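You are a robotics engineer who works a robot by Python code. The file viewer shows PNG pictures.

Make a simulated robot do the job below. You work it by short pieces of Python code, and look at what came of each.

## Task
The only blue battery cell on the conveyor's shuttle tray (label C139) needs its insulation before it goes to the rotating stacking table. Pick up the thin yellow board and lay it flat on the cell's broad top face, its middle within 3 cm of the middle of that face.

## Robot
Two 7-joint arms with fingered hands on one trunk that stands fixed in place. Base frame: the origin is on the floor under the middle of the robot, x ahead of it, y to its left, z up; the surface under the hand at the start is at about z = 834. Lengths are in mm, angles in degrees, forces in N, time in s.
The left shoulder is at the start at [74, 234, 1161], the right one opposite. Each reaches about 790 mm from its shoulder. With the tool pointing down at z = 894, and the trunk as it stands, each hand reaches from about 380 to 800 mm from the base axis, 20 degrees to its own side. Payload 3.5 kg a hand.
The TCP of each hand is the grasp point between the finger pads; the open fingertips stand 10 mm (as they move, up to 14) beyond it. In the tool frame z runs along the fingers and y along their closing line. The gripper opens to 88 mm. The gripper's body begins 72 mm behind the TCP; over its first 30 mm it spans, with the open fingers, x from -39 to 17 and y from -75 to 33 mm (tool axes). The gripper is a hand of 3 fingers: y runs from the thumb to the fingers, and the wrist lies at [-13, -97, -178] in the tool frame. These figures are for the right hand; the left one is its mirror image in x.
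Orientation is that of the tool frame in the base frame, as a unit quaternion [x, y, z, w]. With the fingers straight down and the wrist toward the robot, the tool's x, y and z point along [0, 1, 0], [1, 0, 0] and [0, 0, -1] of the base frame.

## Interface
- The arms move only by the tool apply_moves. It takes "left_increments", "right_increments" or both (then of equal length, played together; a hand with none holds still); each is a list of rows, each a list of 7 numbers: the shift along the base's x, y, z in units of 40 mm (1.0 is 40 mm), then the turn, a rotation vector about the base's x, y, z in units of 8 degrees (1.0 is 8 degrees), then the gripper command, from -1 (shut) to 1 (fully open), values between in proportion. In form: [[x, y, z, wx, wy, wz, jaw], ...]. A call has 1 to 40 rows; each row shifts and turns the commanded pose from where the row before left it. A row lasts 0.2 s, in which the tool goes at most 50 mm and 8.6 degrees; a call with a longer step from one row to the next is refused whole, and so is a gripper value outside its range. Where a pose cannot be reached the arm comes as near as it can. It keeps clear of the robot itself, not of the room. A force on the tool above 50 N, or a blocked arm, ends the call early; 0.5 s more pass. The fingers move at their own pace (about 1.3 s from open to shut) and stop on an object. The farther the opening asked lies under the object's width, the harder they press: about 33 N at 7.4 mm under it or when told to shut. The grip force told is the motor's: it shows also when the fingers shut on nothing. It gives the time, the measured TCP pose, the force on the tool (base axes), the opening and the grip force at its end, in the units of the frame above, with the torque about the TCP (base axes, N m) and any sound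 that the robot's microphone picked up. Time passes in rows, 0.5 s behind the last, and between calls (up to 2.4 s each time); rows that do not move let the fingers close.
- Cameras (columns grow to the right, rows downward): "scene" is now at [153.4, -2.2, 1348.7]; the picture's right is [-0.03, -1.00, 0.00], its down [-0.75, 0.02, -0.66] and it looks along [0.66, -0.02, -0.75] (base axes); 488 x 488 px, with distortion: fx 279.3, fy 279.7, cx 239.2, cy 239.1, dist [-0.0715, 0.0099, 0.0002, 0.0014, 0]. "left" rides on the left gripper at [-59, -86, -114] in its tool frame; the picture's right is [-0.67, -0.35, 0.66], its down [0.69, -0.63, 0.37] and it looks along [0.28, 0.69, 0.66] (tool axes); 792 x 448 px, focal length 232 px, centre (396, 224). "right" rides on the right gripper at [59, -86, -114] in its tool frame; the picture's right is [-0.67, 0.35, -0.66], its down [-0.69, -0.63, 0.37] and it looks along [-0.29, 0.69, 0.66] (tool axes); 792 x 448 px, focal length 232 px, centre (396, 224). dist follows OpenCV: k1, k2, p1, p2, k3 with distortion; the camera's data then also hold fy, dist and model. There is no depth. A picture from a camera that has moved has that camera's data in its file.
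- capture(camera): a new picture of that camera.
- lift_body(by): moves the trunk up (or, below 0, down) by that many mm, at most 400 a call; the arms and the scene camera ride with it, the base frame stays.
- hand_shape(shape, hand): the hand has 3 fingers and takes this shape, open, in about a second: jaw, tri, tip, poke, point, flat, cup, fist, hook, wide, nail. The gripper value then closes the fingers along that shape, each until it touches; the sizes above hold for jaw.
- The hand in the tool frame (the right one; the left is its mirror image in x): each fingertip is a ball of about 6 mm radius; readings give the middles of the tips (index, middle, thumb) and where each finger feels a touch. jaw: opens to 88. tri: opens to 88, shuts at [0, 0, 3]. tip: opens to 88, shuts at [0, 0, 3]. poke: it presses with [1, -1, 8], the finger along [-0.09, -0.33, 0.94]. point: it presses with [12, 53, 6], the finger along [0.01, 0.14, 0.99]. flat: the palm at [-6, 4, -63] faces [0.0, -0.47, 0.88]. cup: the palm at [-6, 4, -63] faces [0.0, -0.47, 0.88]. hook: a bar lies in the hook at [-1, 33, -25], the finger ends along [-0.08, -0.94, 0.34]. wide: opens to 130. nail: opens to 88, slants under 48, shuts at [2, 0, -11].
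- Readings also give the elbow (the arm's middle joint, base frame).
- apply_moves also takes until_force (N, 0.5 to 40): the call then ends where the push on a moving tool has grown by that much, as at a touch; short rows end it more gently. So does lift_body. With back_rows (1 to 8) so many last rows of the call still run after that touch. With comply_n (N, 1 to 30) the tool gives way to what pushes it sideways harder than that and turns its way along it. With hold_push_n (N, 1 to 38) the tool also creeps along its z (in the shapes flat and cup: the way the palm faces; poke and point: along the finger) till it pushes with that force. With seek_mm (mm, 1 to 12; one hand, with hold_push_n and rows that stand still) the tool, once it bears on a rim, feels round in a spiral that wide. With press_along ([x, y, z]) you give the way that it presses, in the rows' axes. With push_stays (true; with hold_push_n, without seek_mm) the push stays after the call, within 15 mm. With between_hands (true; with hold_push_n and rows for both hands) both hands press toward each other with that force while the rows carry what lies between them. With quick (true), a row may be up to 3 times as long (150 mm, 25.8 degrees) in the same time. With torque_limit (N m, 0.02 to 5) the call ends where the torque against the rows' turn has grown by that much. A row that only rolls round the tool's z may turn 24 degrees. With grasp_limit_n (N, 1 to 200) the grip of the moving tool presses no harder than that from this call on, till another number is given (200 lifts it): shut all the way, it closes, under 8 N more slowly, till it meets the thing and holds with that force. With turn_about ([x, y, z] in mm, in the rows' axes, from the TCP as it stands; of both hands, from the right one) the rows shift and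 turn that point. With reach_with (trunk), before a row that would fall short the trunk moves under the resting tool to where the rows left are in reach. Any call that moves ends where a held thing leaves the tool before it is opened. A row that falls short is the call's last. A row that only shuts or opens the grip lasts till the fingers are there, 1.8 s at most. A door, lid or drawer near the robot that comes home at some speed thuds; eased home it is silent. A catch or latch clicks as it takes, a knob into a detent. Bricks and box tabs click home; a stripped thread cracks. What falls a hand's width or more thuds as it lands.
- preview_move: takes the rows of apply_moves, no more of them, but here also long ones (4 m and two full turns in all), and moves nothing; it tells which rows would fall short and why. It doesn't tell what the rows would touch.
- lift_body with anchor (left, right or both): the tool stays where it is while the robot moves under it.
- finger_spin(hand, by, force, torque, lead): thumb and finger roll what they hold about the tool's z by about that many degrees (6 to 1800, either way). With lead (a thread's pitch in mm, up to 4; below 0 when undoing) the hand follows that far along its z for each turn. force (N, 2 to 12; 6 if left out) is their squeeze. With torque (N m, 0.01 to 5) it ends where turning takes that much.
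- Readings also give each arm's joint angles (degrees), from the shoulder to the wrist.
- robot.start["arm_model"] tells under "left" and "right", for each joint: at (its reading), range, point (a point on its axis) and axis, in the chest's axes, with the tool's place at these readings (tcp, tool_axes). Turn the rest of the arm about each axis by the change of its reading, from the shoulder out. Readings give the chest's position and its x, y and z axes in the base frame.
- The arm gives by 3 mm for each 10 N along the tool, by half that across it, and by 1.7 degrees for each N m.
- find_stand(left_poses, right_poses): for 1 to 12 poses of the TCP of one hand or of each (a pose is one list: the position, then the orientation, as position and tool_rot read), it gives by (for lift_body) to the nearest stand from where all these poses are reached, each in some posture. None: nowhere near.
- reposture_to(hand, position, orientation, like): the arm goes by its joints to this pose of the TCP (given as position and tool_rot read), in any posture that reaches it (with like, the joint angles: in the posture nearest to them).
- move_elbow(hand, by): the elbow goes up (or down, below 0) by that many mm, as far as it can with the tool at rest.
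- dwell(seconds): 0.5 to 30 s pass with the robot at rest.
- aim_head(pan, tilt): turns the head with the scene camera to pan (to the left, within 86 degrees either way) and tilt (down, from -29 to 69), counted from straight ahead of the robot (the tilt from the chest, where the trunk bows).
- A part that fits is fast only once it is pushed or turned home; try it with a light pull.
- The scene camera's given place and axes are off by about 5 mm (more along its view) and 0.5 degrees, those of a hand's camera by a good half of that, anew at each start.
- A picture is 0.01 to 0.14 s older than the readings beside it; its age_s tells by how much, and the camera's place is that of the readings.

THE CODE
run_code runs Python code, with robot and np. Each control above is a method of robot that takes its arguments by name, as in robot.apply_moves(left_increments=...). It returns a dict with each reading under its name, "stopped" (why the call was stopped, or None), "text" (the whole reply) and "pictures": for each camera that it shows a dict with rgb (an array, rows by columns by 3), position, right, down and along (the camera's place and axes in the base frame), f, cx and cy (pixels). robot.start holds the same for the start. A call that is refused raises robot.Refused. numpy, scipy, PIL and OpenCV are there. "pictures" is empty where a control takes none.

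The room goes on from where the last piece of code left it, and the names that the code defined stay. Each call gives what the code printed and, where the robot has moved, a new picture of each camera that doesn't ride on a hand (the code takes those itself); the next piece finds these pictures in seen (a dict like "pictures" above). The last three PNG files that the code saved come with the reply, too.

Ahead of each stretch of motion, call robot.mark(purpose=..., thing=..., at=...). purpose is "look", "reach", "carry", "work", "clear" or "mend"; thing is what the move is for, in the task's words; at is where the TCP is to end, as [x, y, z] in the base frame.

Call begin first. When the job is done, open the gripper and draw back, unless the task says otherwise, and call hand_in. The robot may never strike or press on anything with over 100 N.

Request:
begin()

```text
The code runs in /workdir/runs/start0.
time: 0.0
left_position: [537.5, 215.6, 1179.8]
left_tool_rot: [0.707, 0.708, 0.0, 0.0]
left_ft_force: [0.5, -0.8, 0.2]
left_torque: [0.01, 0.01, 0.02]
left_width: 87.6
left_grip_force: 0.0
left_shape: jaw
left_fingertips: [[-5.3, 49.0, 2.2], [8.9, 49.5, 2.7], [0.2, -51.2, 1.1]]
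left_joint angles: [94.2, 68.8, -47.3, 102.4, 114.6, -115.3, 90.8]
left_elbow: [287.3, 438.2, 1233.1]
right_position: [477.1, -170.2, 1222.3]
right_tool_rot: [0.707, 0.708, -0.001, 0.0]
right_ft_force: [0.0, 0.3, 0.6]
right_torque: [-0.01, -0.02, 0.02]
right_width: 87.3
right_grip_force: 0.0
right_shape: jaw
right_fingertips: [[4.9, 49.0, 1.8], [-8.6, 49.7, 2.6], [0.4, -49.9, 0.0]]
right_joint angles: [114.0, 72.3, -61.9, 109.6, 126.6, -114.6, 101.7]
right_elbow: [267.2, -426.0, 1298.5]
trunk travel left (down, up): [-225.0, 230.0]
chest position: [15.4, -0.9, 1149.2]
chest axes: [[0.9897, 0.0, -0.143], [0.0, 1.0, -0.0001], [0.143, 0.0001, 0.9897]]
head pan, tilt: [-1.5, 40.6]
at 0 s; pictures: scene
```

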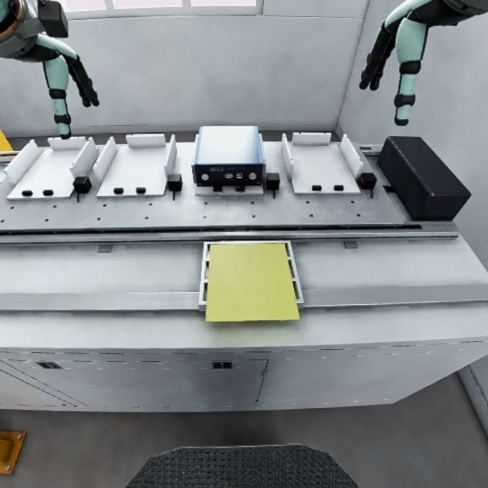

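```python
from PIL import Image
import cv2, json
print({k:v for k,v in robot.start.items() if k not in('pictures','text')})
P={}
for c in ['scene','left','right']:
    r=robot.capture(camera=c)
    p=r['pictures'][c]
    P[c]=p
    print(c,{k:v for k,v in p.items() if k!='rgb'})
    im=Image.fromarray(p['rgb'])
    if c=='scene':
        im=im.crop((150,100,350,350)).resize((1000,1250),Image.BICUBIC)
    else: im=im.resize((1584,896),Image.BICUBIC)
    im.save(c+'.png')
```

```text
{'stopped': None, 'time': 0.0, 'left_position': [537.5, 215.6, 1179.8], 'left_tool_rot': [0.707, 0.708, 0.0, 0.0], 'left_ft_force': [0.5, -0.8, 0.2], 'left_torque': [0.01, 0.01, 0.02], 'left_width': 87.6, 'left_grip_force': 0.0, 'left_shape': 'jaw', 'left_fingertips': [[-5.3, 49.0, 2.2], [8.9, 49.5, 2.7], [0.2, -51.2, 1.1]], 'left_joint angles': [94.2, 68.8, -47.3, 102.4, 114.6, -115.3, 90.8], 'left_elbow': [287.3, 438.2, 1233.1], 'right_position': [477.1, -170.2, 1222.3], 'right_tool_rot': [0.707, 0.708, -0.001, 0.0], 'right_ft_force': [0.0, 0.3, 0.6], 'right_torque': [-0.01, -0.02, 0.02], 'right_width': 87.3, 'right_grip_force': 0.0, 'right_shape': 'jaw', 'right_fingertips': [[4.9, 49.0, 1.8], [-8.6, 49.7, 2.6], [0.4, -49.9, 0.0]], 'right_joint angles': [114.0, 72.3, -61.9, 109.6, 126.6, -114.6, 101.7], 'right_elbow': [267.2, -426.0, 1298.5], 'trunk travel left (down, up)': [-225.0, 230.0], 'chest position': [15.4, -0.9, 1149.2], 'chest axes': [[0.9897, 0.0, -0.143], [0.0, 1.0, -0.0001], [0.143, 0.0001, 0.9897]], 'head pan, tilt': [-1.5, 40.6], 'arm_model': {'left': {'at': [94.23, 68.82, -47.28, 102.38, 114.65, -115.27, 90.78], 'range': [[-66.0, 170.0], [-23.0, 147.0], [-147.0, 147.0], [2.0, 144.0], [-164.0, 164.0], [-164.0, 164.0], [-172.0, 172.0]], 'point': [[36.1, 172.9, 0.8], [55.9, 233.9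, 21.3], [111.7, 300.4, 46.4], [257.1, 436.7, 120.9], [312.3, 381.1, 176.2], [385.8, 227.3, 269.8], [424.9, 227.4, 231.1]], 'axis': [[0.001, -0.9553, -0.2956], [-0.0769, -0.2948, 0.9525], [-0.6181, -0.7355, -0.2776], [0.5872, -0.1972, -0.785], [-0.3779, 0.7909, -0.4814], [-0.9644, 0.0108, -0.2641], [-0.7112, -0.0004, 0.703]], 'slides': [False, False, False, False, False, False, False], 'tcp': [507.4, 214.7, 107.9], 'tool_axes': [[-0.0009, 1.0, -0.0004], [0.9895, 0.0009, 0.1449], [0.1449, -0.0002, -0.9895]]}, 'right': {'at': [114.01, 72.26, -61.86, 109.6, 126.61, -114.6, 101.71], 'range': [[-66.0, 170.0], [-23.0, 147.0], [-147.0, 147.0], [2.0, 144.0], [-164.0, 164.0], [-164.0, 164.0], [-172.0, 172.0]], 'point': [[36.1, -173.1, 0.8], [54.2, -232.3, 27.6], [101.3, -296.8, 69.8], [224.7, -427.3, 183.8], [267.6, -358.0, 234.5], [319.1, -183.9, 303.9], [358.2, -183.8, 265.2]], 'axis': [[-0.001, -0.9554, 0.2954], [0.4098, -0.2698, -0.8713], [0.5215, -0.7145, 0.4665], [-0.7144, -0.0665, 0.6966], [0.2647, 0.8958, 0.357], [0.9516, 0.177, 0.2514], [0.7112, 0.0009, -0.703]], 'slides': [False, False, False, False, False, False, False], 'tcp': [440.7, -171.1, 141.9], 'tool_axes': [[-0.0014, 1.0, -0.0002], [0.9895, 0.0014, 0.1449], [0.1449, 0.0001, -0.9895]]}}}
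scene {'position': array([ 153.4,   -2.2, 1348.7]), 'right': array([-0.0264, -0.9996,  0.0039]), 'down': array([-0.7529,  0.0173, -0.6579]), 'along': array([ 0.6576, -0.0203, -0.7531]), 'f': 279.3, 'cx': 239.2, 'cy': 239.1, 'fy': 279.7, 'dist': array([-0.0715,  0.0099,  0.0002,  0.0014,  0.    ]), 'model': 'radial', 'age_s': 0.04}
left {'position': array([ 453. ,  156.5, 1292.9]), 'right': array([-0.3487, -0.6716, -0.6538]), 'down': array([-0.6305,  0.6842, -0.3665]), 'along': array([ 0.6935,  0.2845, -0.662 ]), 'f': 231.5, 'cx': 396.0, 'cy': 224.0, 'age_s': 0.026}
right {'position': array([ 390.5, -112. , 1338. ]), 'right': array([ 0.3493, -0.6694,  0.6557]), 'down': array([-0.629 , -0.6862, -0.3655]), 'along': array([ 0.6945, -0.2848, -0.6607]), 'f': 231.5, 'cx': 396.0, 'cy': 224.0, 'age_s': 0.051}
at 0 s; pictures: scene.png, left.png, right.png
```

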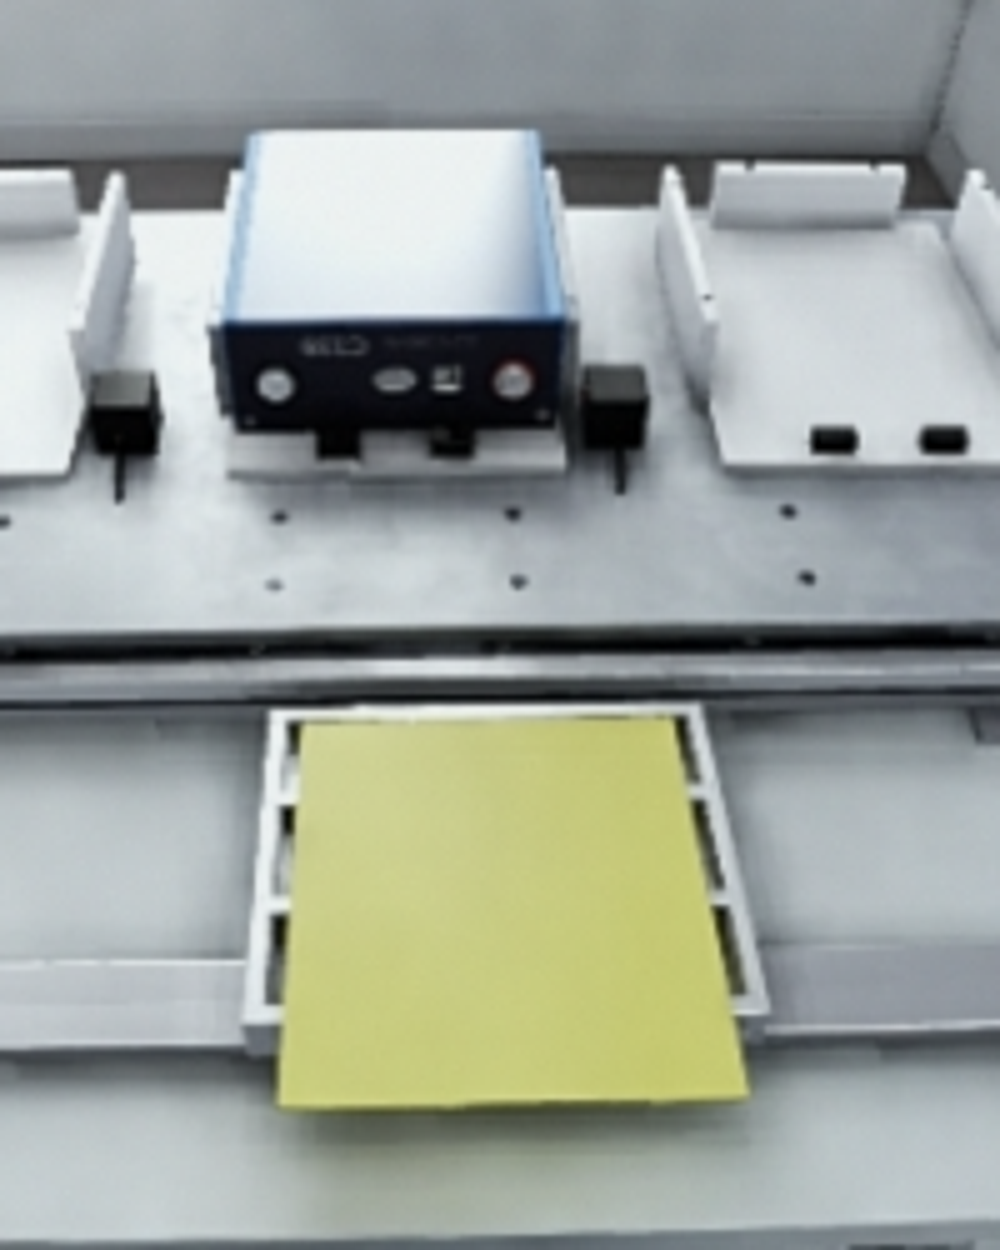

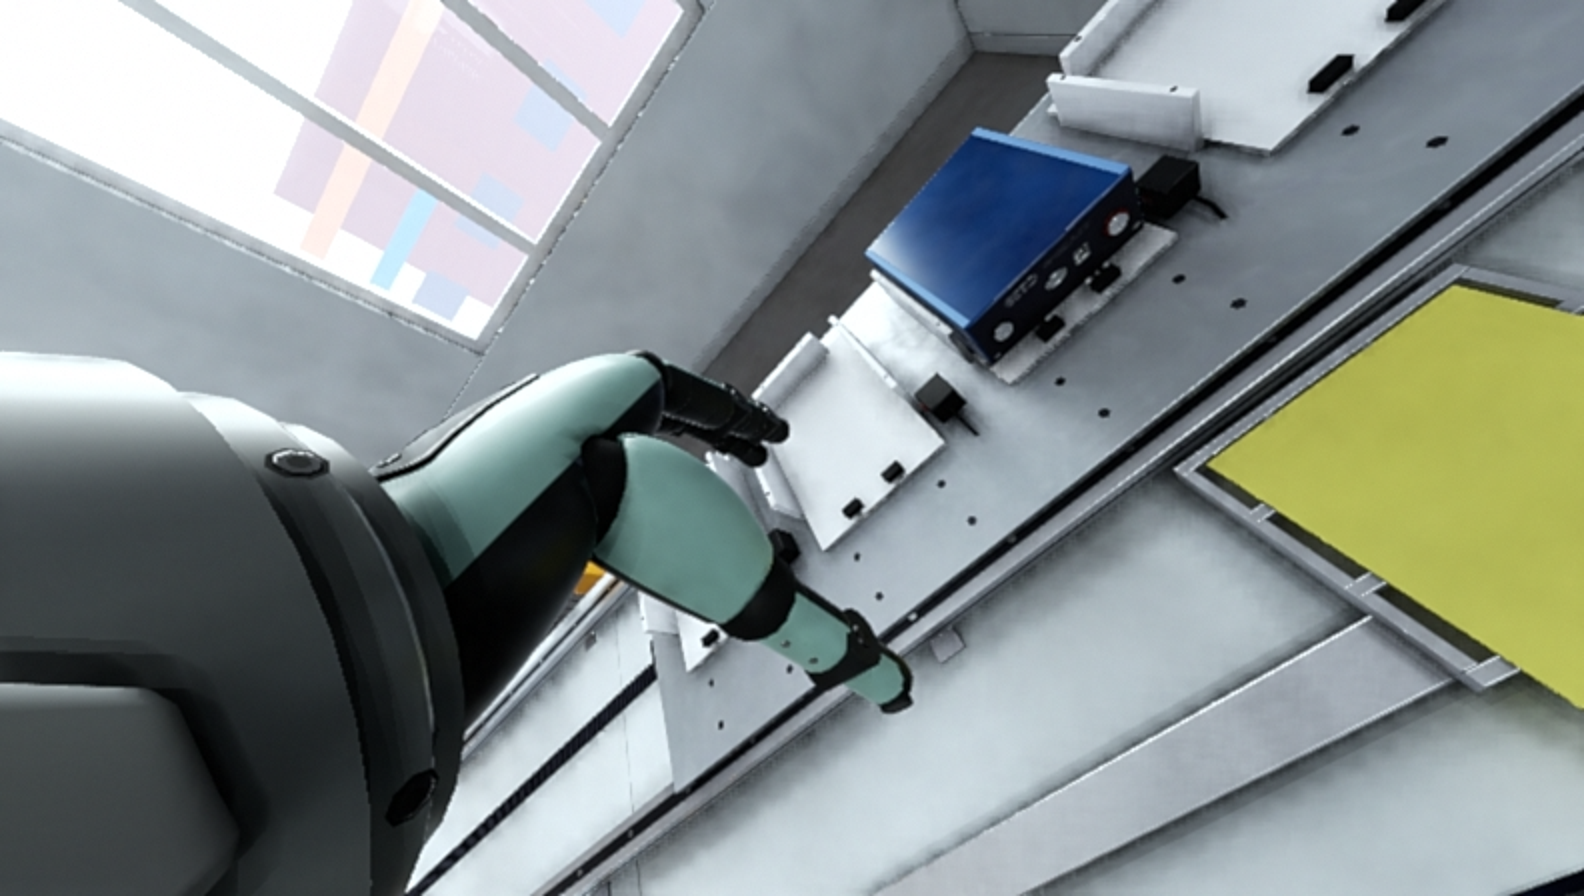

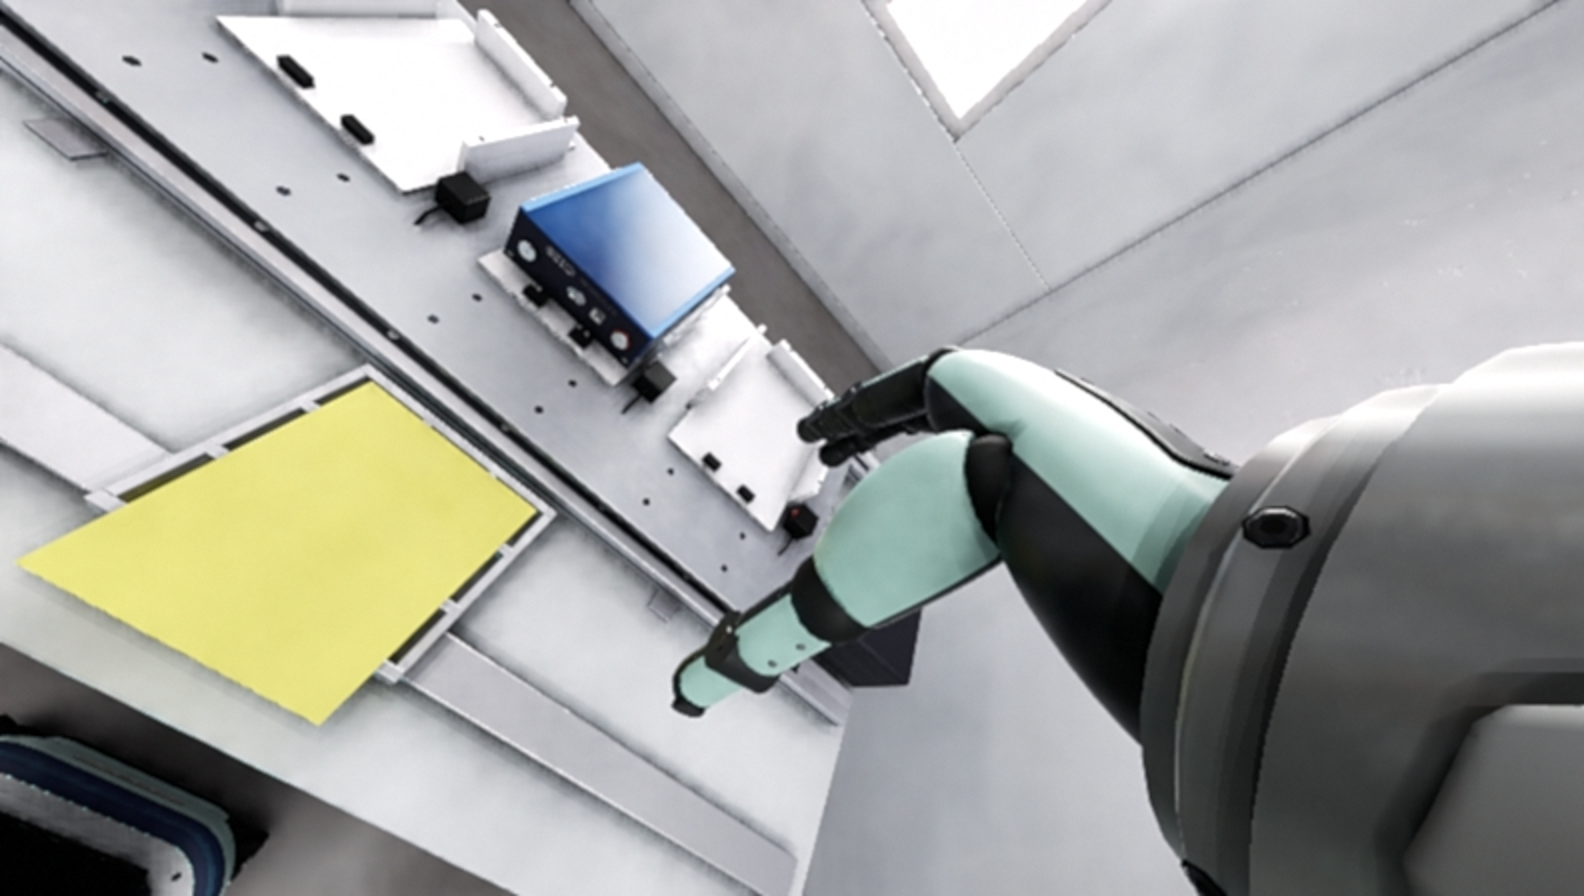

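```python
def ray(p,u,v):
    if 'dist' in p:
        K=np.array([[p['f'],0,p['cx']],[0,p['fy'],p['cy']],[0,0,1]])
        x,y=cv2.undistortPoints(np.array([[[u,v]]],float),K,np.array(p['dist']))[0,0]
    else: x,y=(u-p['cx'])/p['f'],(v-p['cy'])/p['f']
    d=np.array(p['along'])+x*np.array(p['right'])+y*np.array(p['down'])
    return np.array(p['position'],float),d/np.linalg.norm(d)
def proj(p,X):
    X=np.atleast_2d(X).astype(float)-p['position']
    c=np.c_[X@p['right'],X@p['down'],X@p['along']]
    K=np.array([[p['f'],0,p['cx']],[0,p.get('fy',p['f']),p['cy']],[0,0,1]])
    return cv2.projectPoints(c,np.zeros(3),np.zeros(3),K,np.array(p.get('dist',np.zeros(5)),float))[0][:,0]
def tri(obs):
    A=np.zeros((3,3));b=np.zeros(3);R=[]
    for p,u,v in obs:
        o,d=ray(p,u,v);M=np.eye(3)-np.outer(d,d);A+=M;b+=M@o;R.append((o,M))
    X=np.linalg.solve(A,b)
    return X.round(1),[round(float(np.linalg.norm(M@(X-o))),1) for o,M in R]
def onz(p,u,v,z):
    o,d=ray(p,u,v);return (o+d*(z-o[2])/d[2]).round(1)
S=lambda x,y:(P['scene'],150+x/5-.5,100+y/5-.5)
L=lambda x,y:(P['left'],x/2-.5,y/2-.5)
Rr=lambda x,y:(P['right'],x/2-.5,y/2-.5)
pts={'b_FL':[S(302,718),L(1206,464),Rr(373,381)],'b_FR':[S(673,715),L(1458,284),Rr(537,512)],
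'b_NL':[S(277,1107),Rr(17,563)],'b_NR':[S(750,1098),Rr(319,726)],
'h_FL':[S(270,709),L(1173,469),Rr(366,364)],'h_FR':[S(700,704),L(1460,264),Rr(556,513)],
'h_NL':[S(243,1020),L(1460,674),Rr(85,496)],'h_NR':[S(770,1012),Rr(392,680)],
'c_FL':[S(248,131),L(866,252),Rr(638,164)],'c_FR':[S(540,130),L(977,128),Rr(735,270)],
'c_NL':[S(223,321),L(965,329),Rr(521,206)],'c_NR':[S(565,319),L(1131,168),Rr(654,340)],
'hole1':[S(274,584),L(1104,412),Rr(433,319)],'hole2':[S(518,581),L(1238,303),Rr(539,409)],
'rail_corner':[S(243,1020),L(1460,674)]}
for k,o in pts.items(): print(k,*tri(o))
Image.fromarray(P['right']['rgb']).crop((0,160,300,400)).resize((1500,1200),Image.BICUBIC).save('a.png')
Image.fromarray(P['left']['rgb']).crop((560,110,792,400)).resize((232*5,290*5),Image.BICUBIC).save('b.png')
Image.fromarray(P['scene']['rgb']).resize((1464,1464),Image.BICUBIC).save('c.png')
```

```text
b_FL [578.5  55.2 853.6] [3.4, 1.3, 3.3]
b_FR [ 577.  -118.6  852.6] [3.2, 1.5, 3.3]
b_NL [377.7  55.3 867.9] [2.7, 2.7]
b_NR [ 377.  -118.1  867.3] [3.4, 3.4]
h_FL [589.3  71.3 848.7] [3.9, 2.9, 3.7]
h_FR [ 587.5 -132.9  849.2] [4.2, 1.5, 4.7]
h_NL [420.3  72.3 857.6] [3.8, 4.8, 5.2]
h_NR [ 414.8 -131.9  863.1] [4.4, 4.4]
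c_FL [948.4  95.6 957.3] [3.9, 2.4, 2.3]
c_FR [956.  -75.4 953. ] [6.4, 1.1, 5.6]
c_NL [759.1  96.5 950.7] [4.2, 0.9, 3.7]
c_NR [760.6 -76.  948. ] [4.2, 1.2, 3.8]
hole1 [650.8  70.9 871.8] [4.2, 2.5, 3.8]
hole2 [651.5 -49.  870.7] [4.5, 2.1, 4.3]
rail_corner [423.7  69.8 847.2] [1.1, 1.1]
at 0 s; pictures: a.png, b.png, c.png
```

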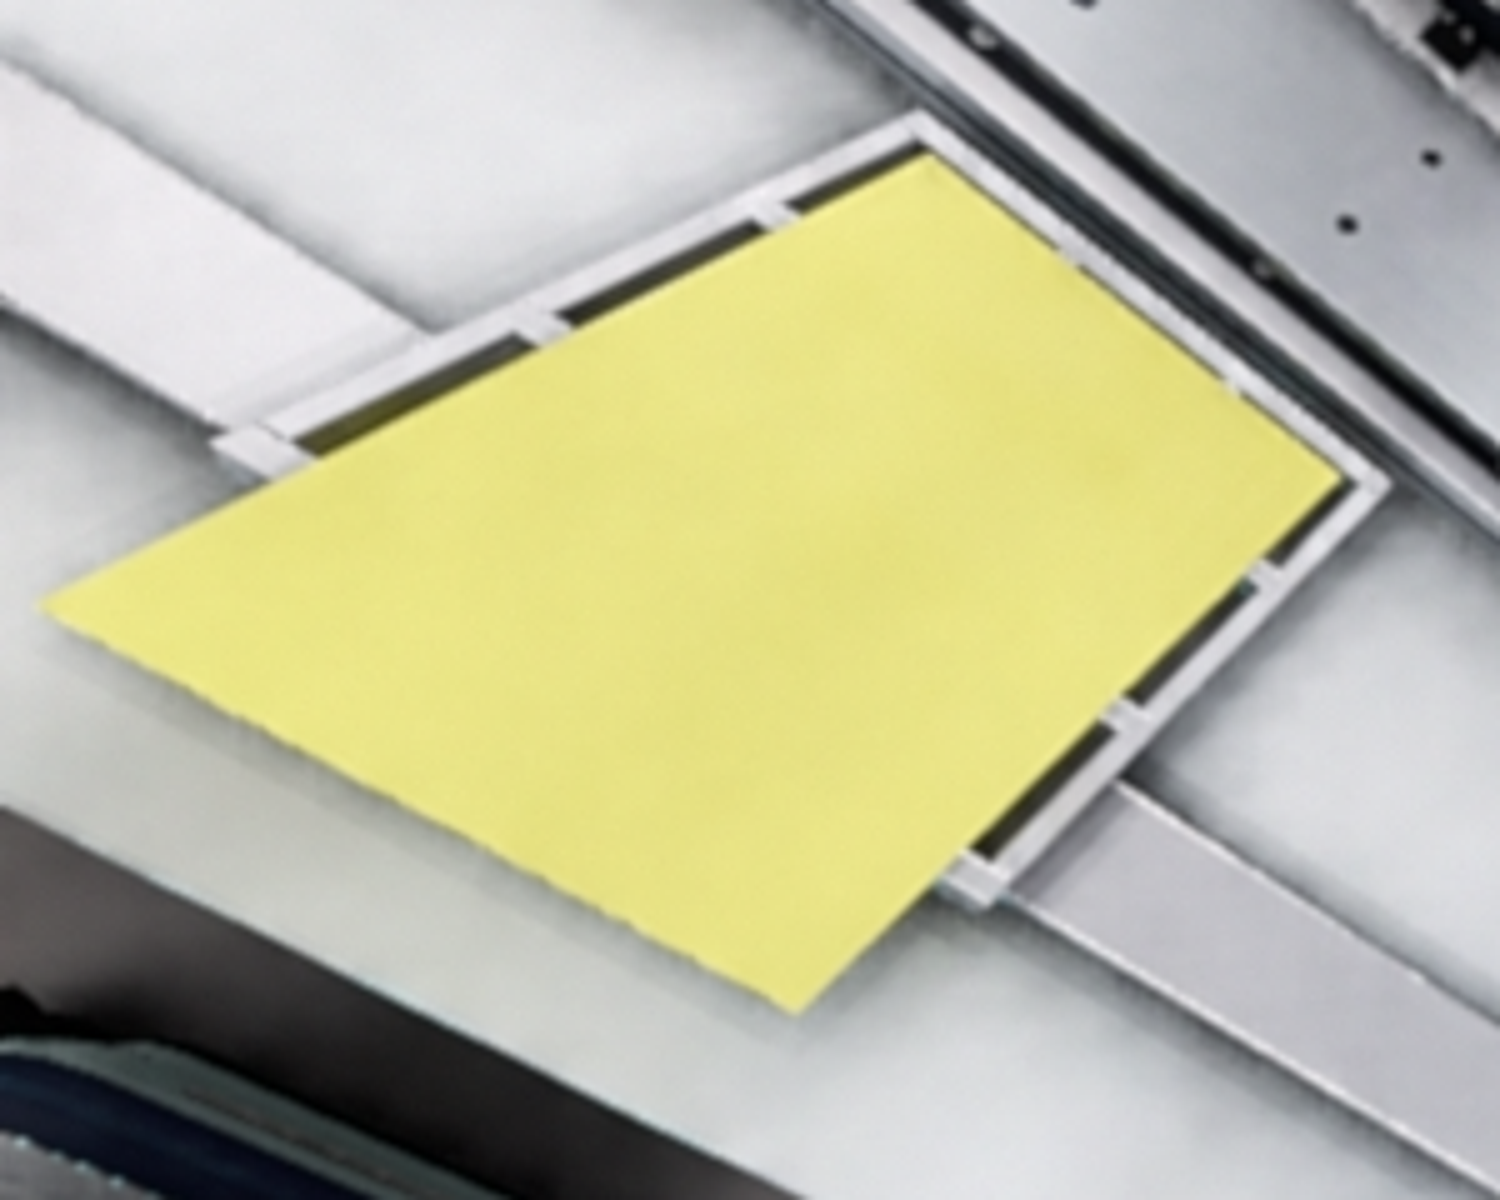

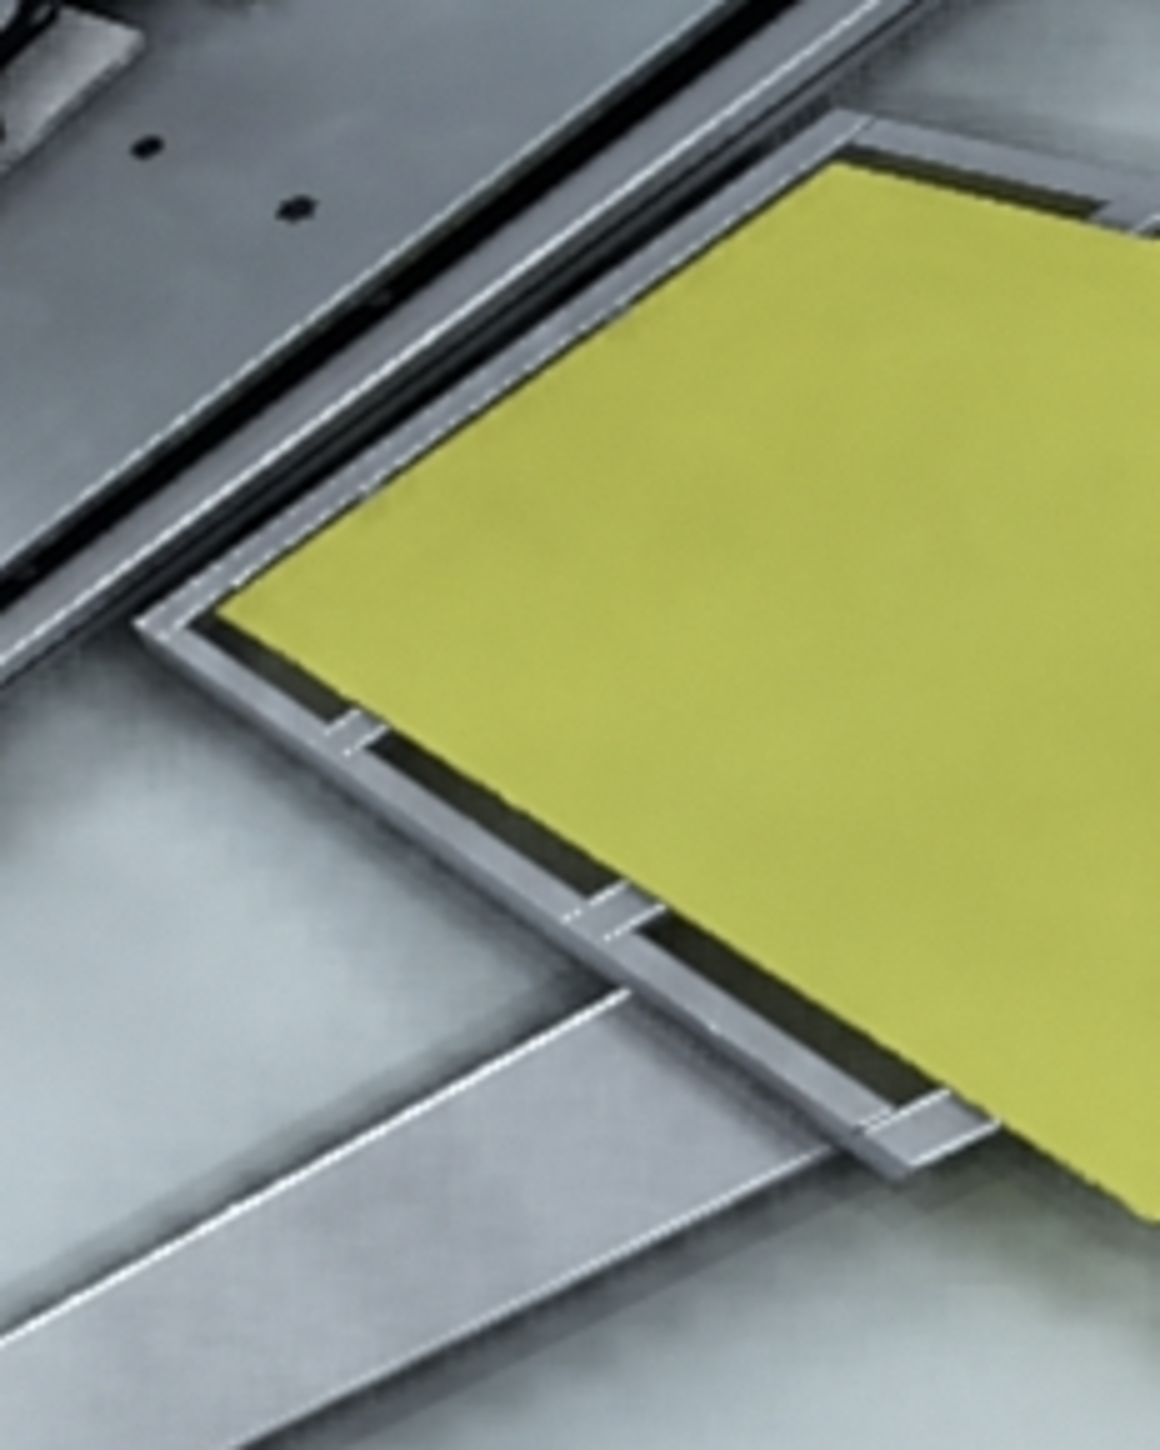

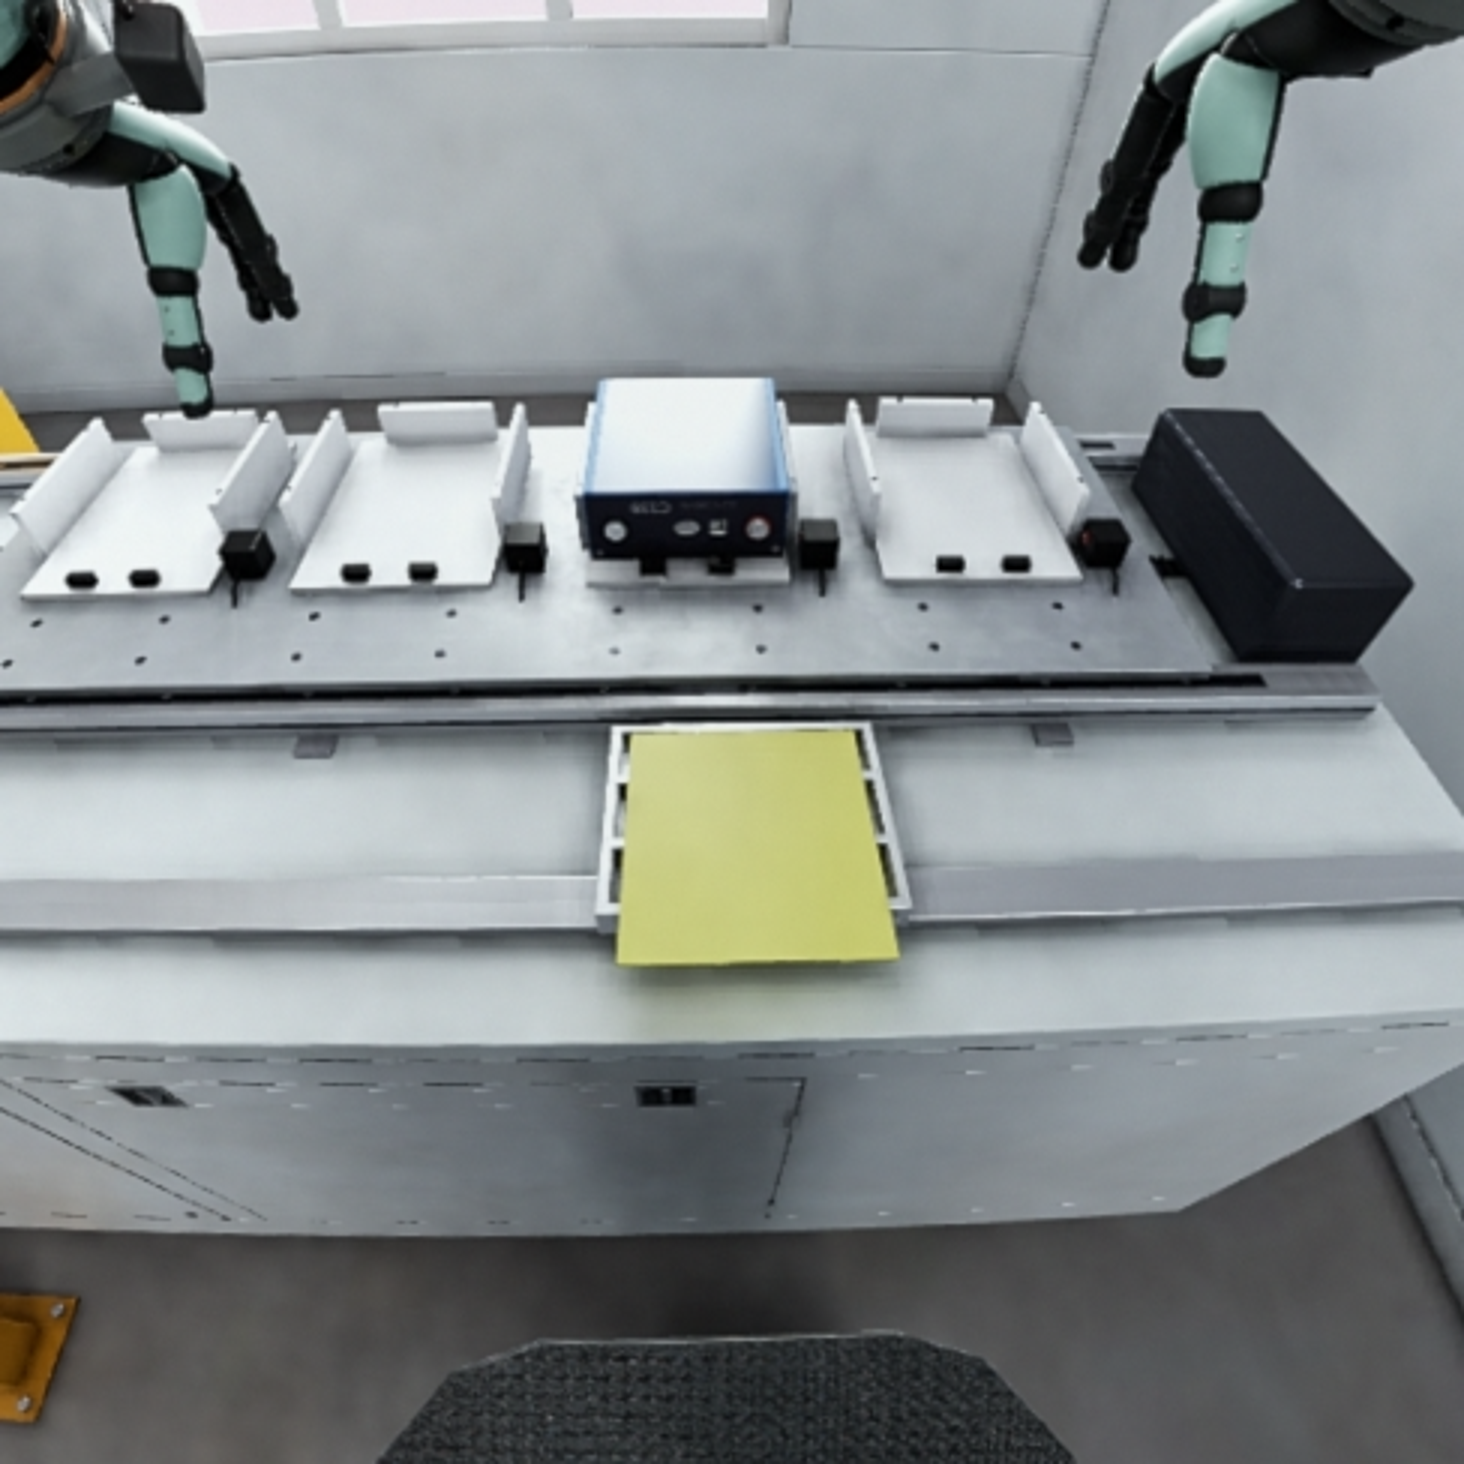

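```python
from scipy.spatial.transform import Rotation as Rot
from scipy.optimize import least_squares
for u,v in [(250,347),(100,348),(400,341)]: print('table edge',onz(P['scene'],u,v,834))
print('table edge R',onz(P['right'],0,160+805/5,834),onz(P['right'],800/5,400,834))
print('table edge L',onz(P['left'],1470/2,890/2,834),onz(P['left'],1584/2,860/2,834))
def ori(yaw,pitch):
    R0=np.array([[0,-1,0],[0,0,-1],[1,0,0]],float).T
    return Rot.from_euler('z',yaw,degrees=True)*Rot.from_euler('y',pitch,degrees=True)*Rot.from_matrix(R0)
for hand,sg in (('right',1),('left',-1)):
  for yaw in (0,15,30,45):
    for pitch in (0,10,20):
        q=list(ori(sg*yaw,pitch).as_quat())
        poses=[[392,-31,860]+q,[750,10,953]+q,[750,10,990]+q]
        r=robot.find_stand(**{hand+'_poses':poses})
        print(hand,yaw,pitch,r['text'][:200].replace('\n',' | '))
```

```text
table edge [338.5 -28.9 834. ]
table edge [339.8 250.7 834. ]
table edge [ 338.5 -315.2  834. ]
table edge R [347.1  37.1 834. ] [ 346.7 -150.9  834. ]
table edge L [355.4 145.8 834. ] [351.9 100.8 834. ]
right 0 0 by: -100.0
right 0 10 by: -100.0
right 0 20 by: None
right 15 0 by: 0.0
right 15 10 by: None
right 15 20 by: None
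right 30 0 by: 0.0
right 30 10 by: None
right 30 20 by: None
right 45 0 by: None
right 45 10 by: None
right 45 20 by: None
left 0 0 by: -100.0
left 0 10 by: -100.0
left 0 20 by: -200.0
left 15 0 by: -100.0
left 15 10 by: -100.0
left 15 20 by: -100.0
left 30 0 by: -100.0
left 30 10 by: -100.0
left 30 20 by: -200.0
left 45 0 by: None
left 45 10 by: -100.0
left 45 20 by: -100.0
at 0 s; pictures: scene
```

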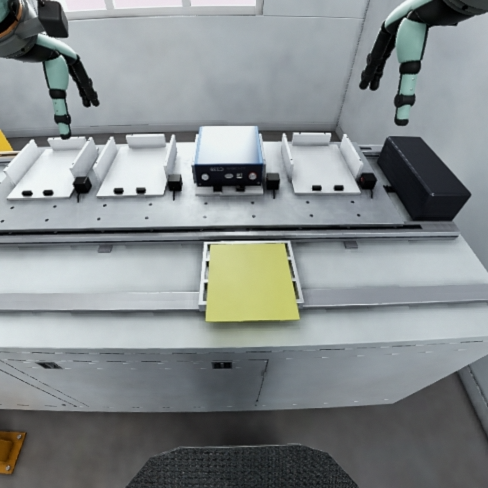

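```python
for hand,sg in (('right',1),('left',-1)):
  for yaw in (0,15,30):
    for pitch in (0,10,20):
        q=list(ori(sg*yaw,pitch).as_quat())
        out=[]
        for p in ([345,-31,875],[395,-31,860],[750,10,953],[750,10,990]):
            r=robot.find_stand(**{hand+'_poses':[p+q]})
            out.append(r.get('by'))
        print(hand,yaw,pitch,out)
def rows_between(p0,R0,p1,R1,g,n):
    dp=(np.array(p1,float)-p0)/40/n
    w=(R1*R0.inv()).as_rotvec(degrees=True)/8/n
    return [list(dp)+list(w)+[g] for _ in range(n)]
st=robot.start
for hand,sg in (('right',1),('left',-1)):
    p0=np.array(st[hand+'_position']);R0=Rot.from_quat(st[hand+'_tool_rot'])
    R1=ori(sg*15,10)
    print((R1*R0.inv()).as_rotvec(degrees=True))
    r=robot.preview_move(**{hand+'_increments':rows_between(p0,R0,[345,-31,875],R1,0,24)})
    print(r['text'])
```

```text
right 0 0 [0.0, 0.0, -200.0, -200.0]
right 0 10 [0.0, 0.0, -200.0, -200.0]
right 0 20 [0.0, 0.0, -200.0, -200.0]
right 15 0 [0.0, 0.0, -200.0, -200.0]
right 15 10 [0.0, 0.0, -200.0, -200.0]
right 15 20 [0.0, 0.0, -200.0, -200.0]
right 30 0 [0.0, 0.0, -200.0, -200.0]
right 30 10 [0.0, 0.0, -200.0, -200.0]
right 30 20 [0.0, 0.0, -200.0, -200.0]
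left 0 0 [0.0, 0.0, -200.0, -200.0]
left 0 10 [0.0, 0.0, -200.0, -200.0]
left 0 20 [0.0, 0.0, -200.0, -200.0]
left 15 0 [0.0, 0.0, -200.0, -200.0]
left 15 10 [0.0, 0.0, -200.0, -200.0]
left 15 20 [0.0, 0.0, -200.0, -200.0]
left 30 0 [0.0, 0.0, -200.0, -200.0]
left 30 10 [0.0, 0.0, -200.0, -200.0]
left 30 20 [0.0, 0.0, -200.0, -200.0]
[ 107.90791448   14.19145759 -128.8040941 ]
right hand would fall short: row 9, 10, 11, 12, 13, 14, 15, 16, 17, 18, 19, 20, 21, 22, 23, 24 (row 9: joint 7 at its end (1 is at the shoulder); short by 4.0 mm and 2.0 degrees; another posture of the arm reaches the last pose; with reach_with the robot looks for a place from which the rows are in reach)
right fingertips at the last pose, as now bent (base frame): [[338.0, -38.0, 828.0], [335.0, -24.0, 826.0], [352.0, -29.0, 925.0]]
[-107.91494201   14.12969203  128.58409051]
left hand would fall short: row 10, 11, 12, 13, 14, 15, 16, 17, 18, 19, 20, 21, 22, 23, 24 (row 10: joint 7 at its end (1 is at the shoulder); short by 16.0 mm and 6.0 degrees; another posture of the arm reaches the last pose; with reach_with the robot looks for a place from which the rows are in reach)
left fingertips at the last pose, as now bent (base frame): [[339.0, -26.0, 827.0], [336.0, -40.0, 826.0], [353.0, -35.0, 925.0]]
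at 0 s; pictures: scene
```

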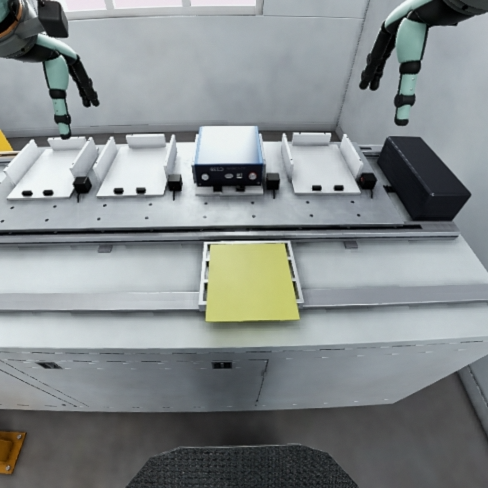

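```python
# average several stills to cut the grain
for c in ['scene','left','right']:
    acc=[robot.capture(camera=c)['pictures'][c]['rgb'].astype(float) for _ in range(4)]
    P[c]['avg']=np.mean(acc,0).clip(0,255).astype(np.uint8)
def crop(p,box,s,name,gamma=1.0,marks=None):
    im=p.get('avg',p['rgb'])
    im=(255*(im/255.)**gamma).astype(np.uint8)
    a=np.array(Image.fromarray(im).crop(box).resize(((box[2]-box[0])*s,(box[3]-box[1])*s),Image.BICUBIC))
    if marks is not None:
        for u,v in marks:
            cv2.circle(a,(int(round((u+.5-box[0])*s)),int(round((v+.5-box[1])*s))),3,(255,0,0),-1)
    Image.fromarray(a).save(name)
crop(P['scene'],(80,110,400,360),5,'a.png',1.3)
crop(P['left'],(400,0,792,448),4,'b.png')
crop(P['right'],(0,0,440,448),4,'c.png',1.5)
```

```text
at 0 s; pictures: a.png, b.png, c.png
```

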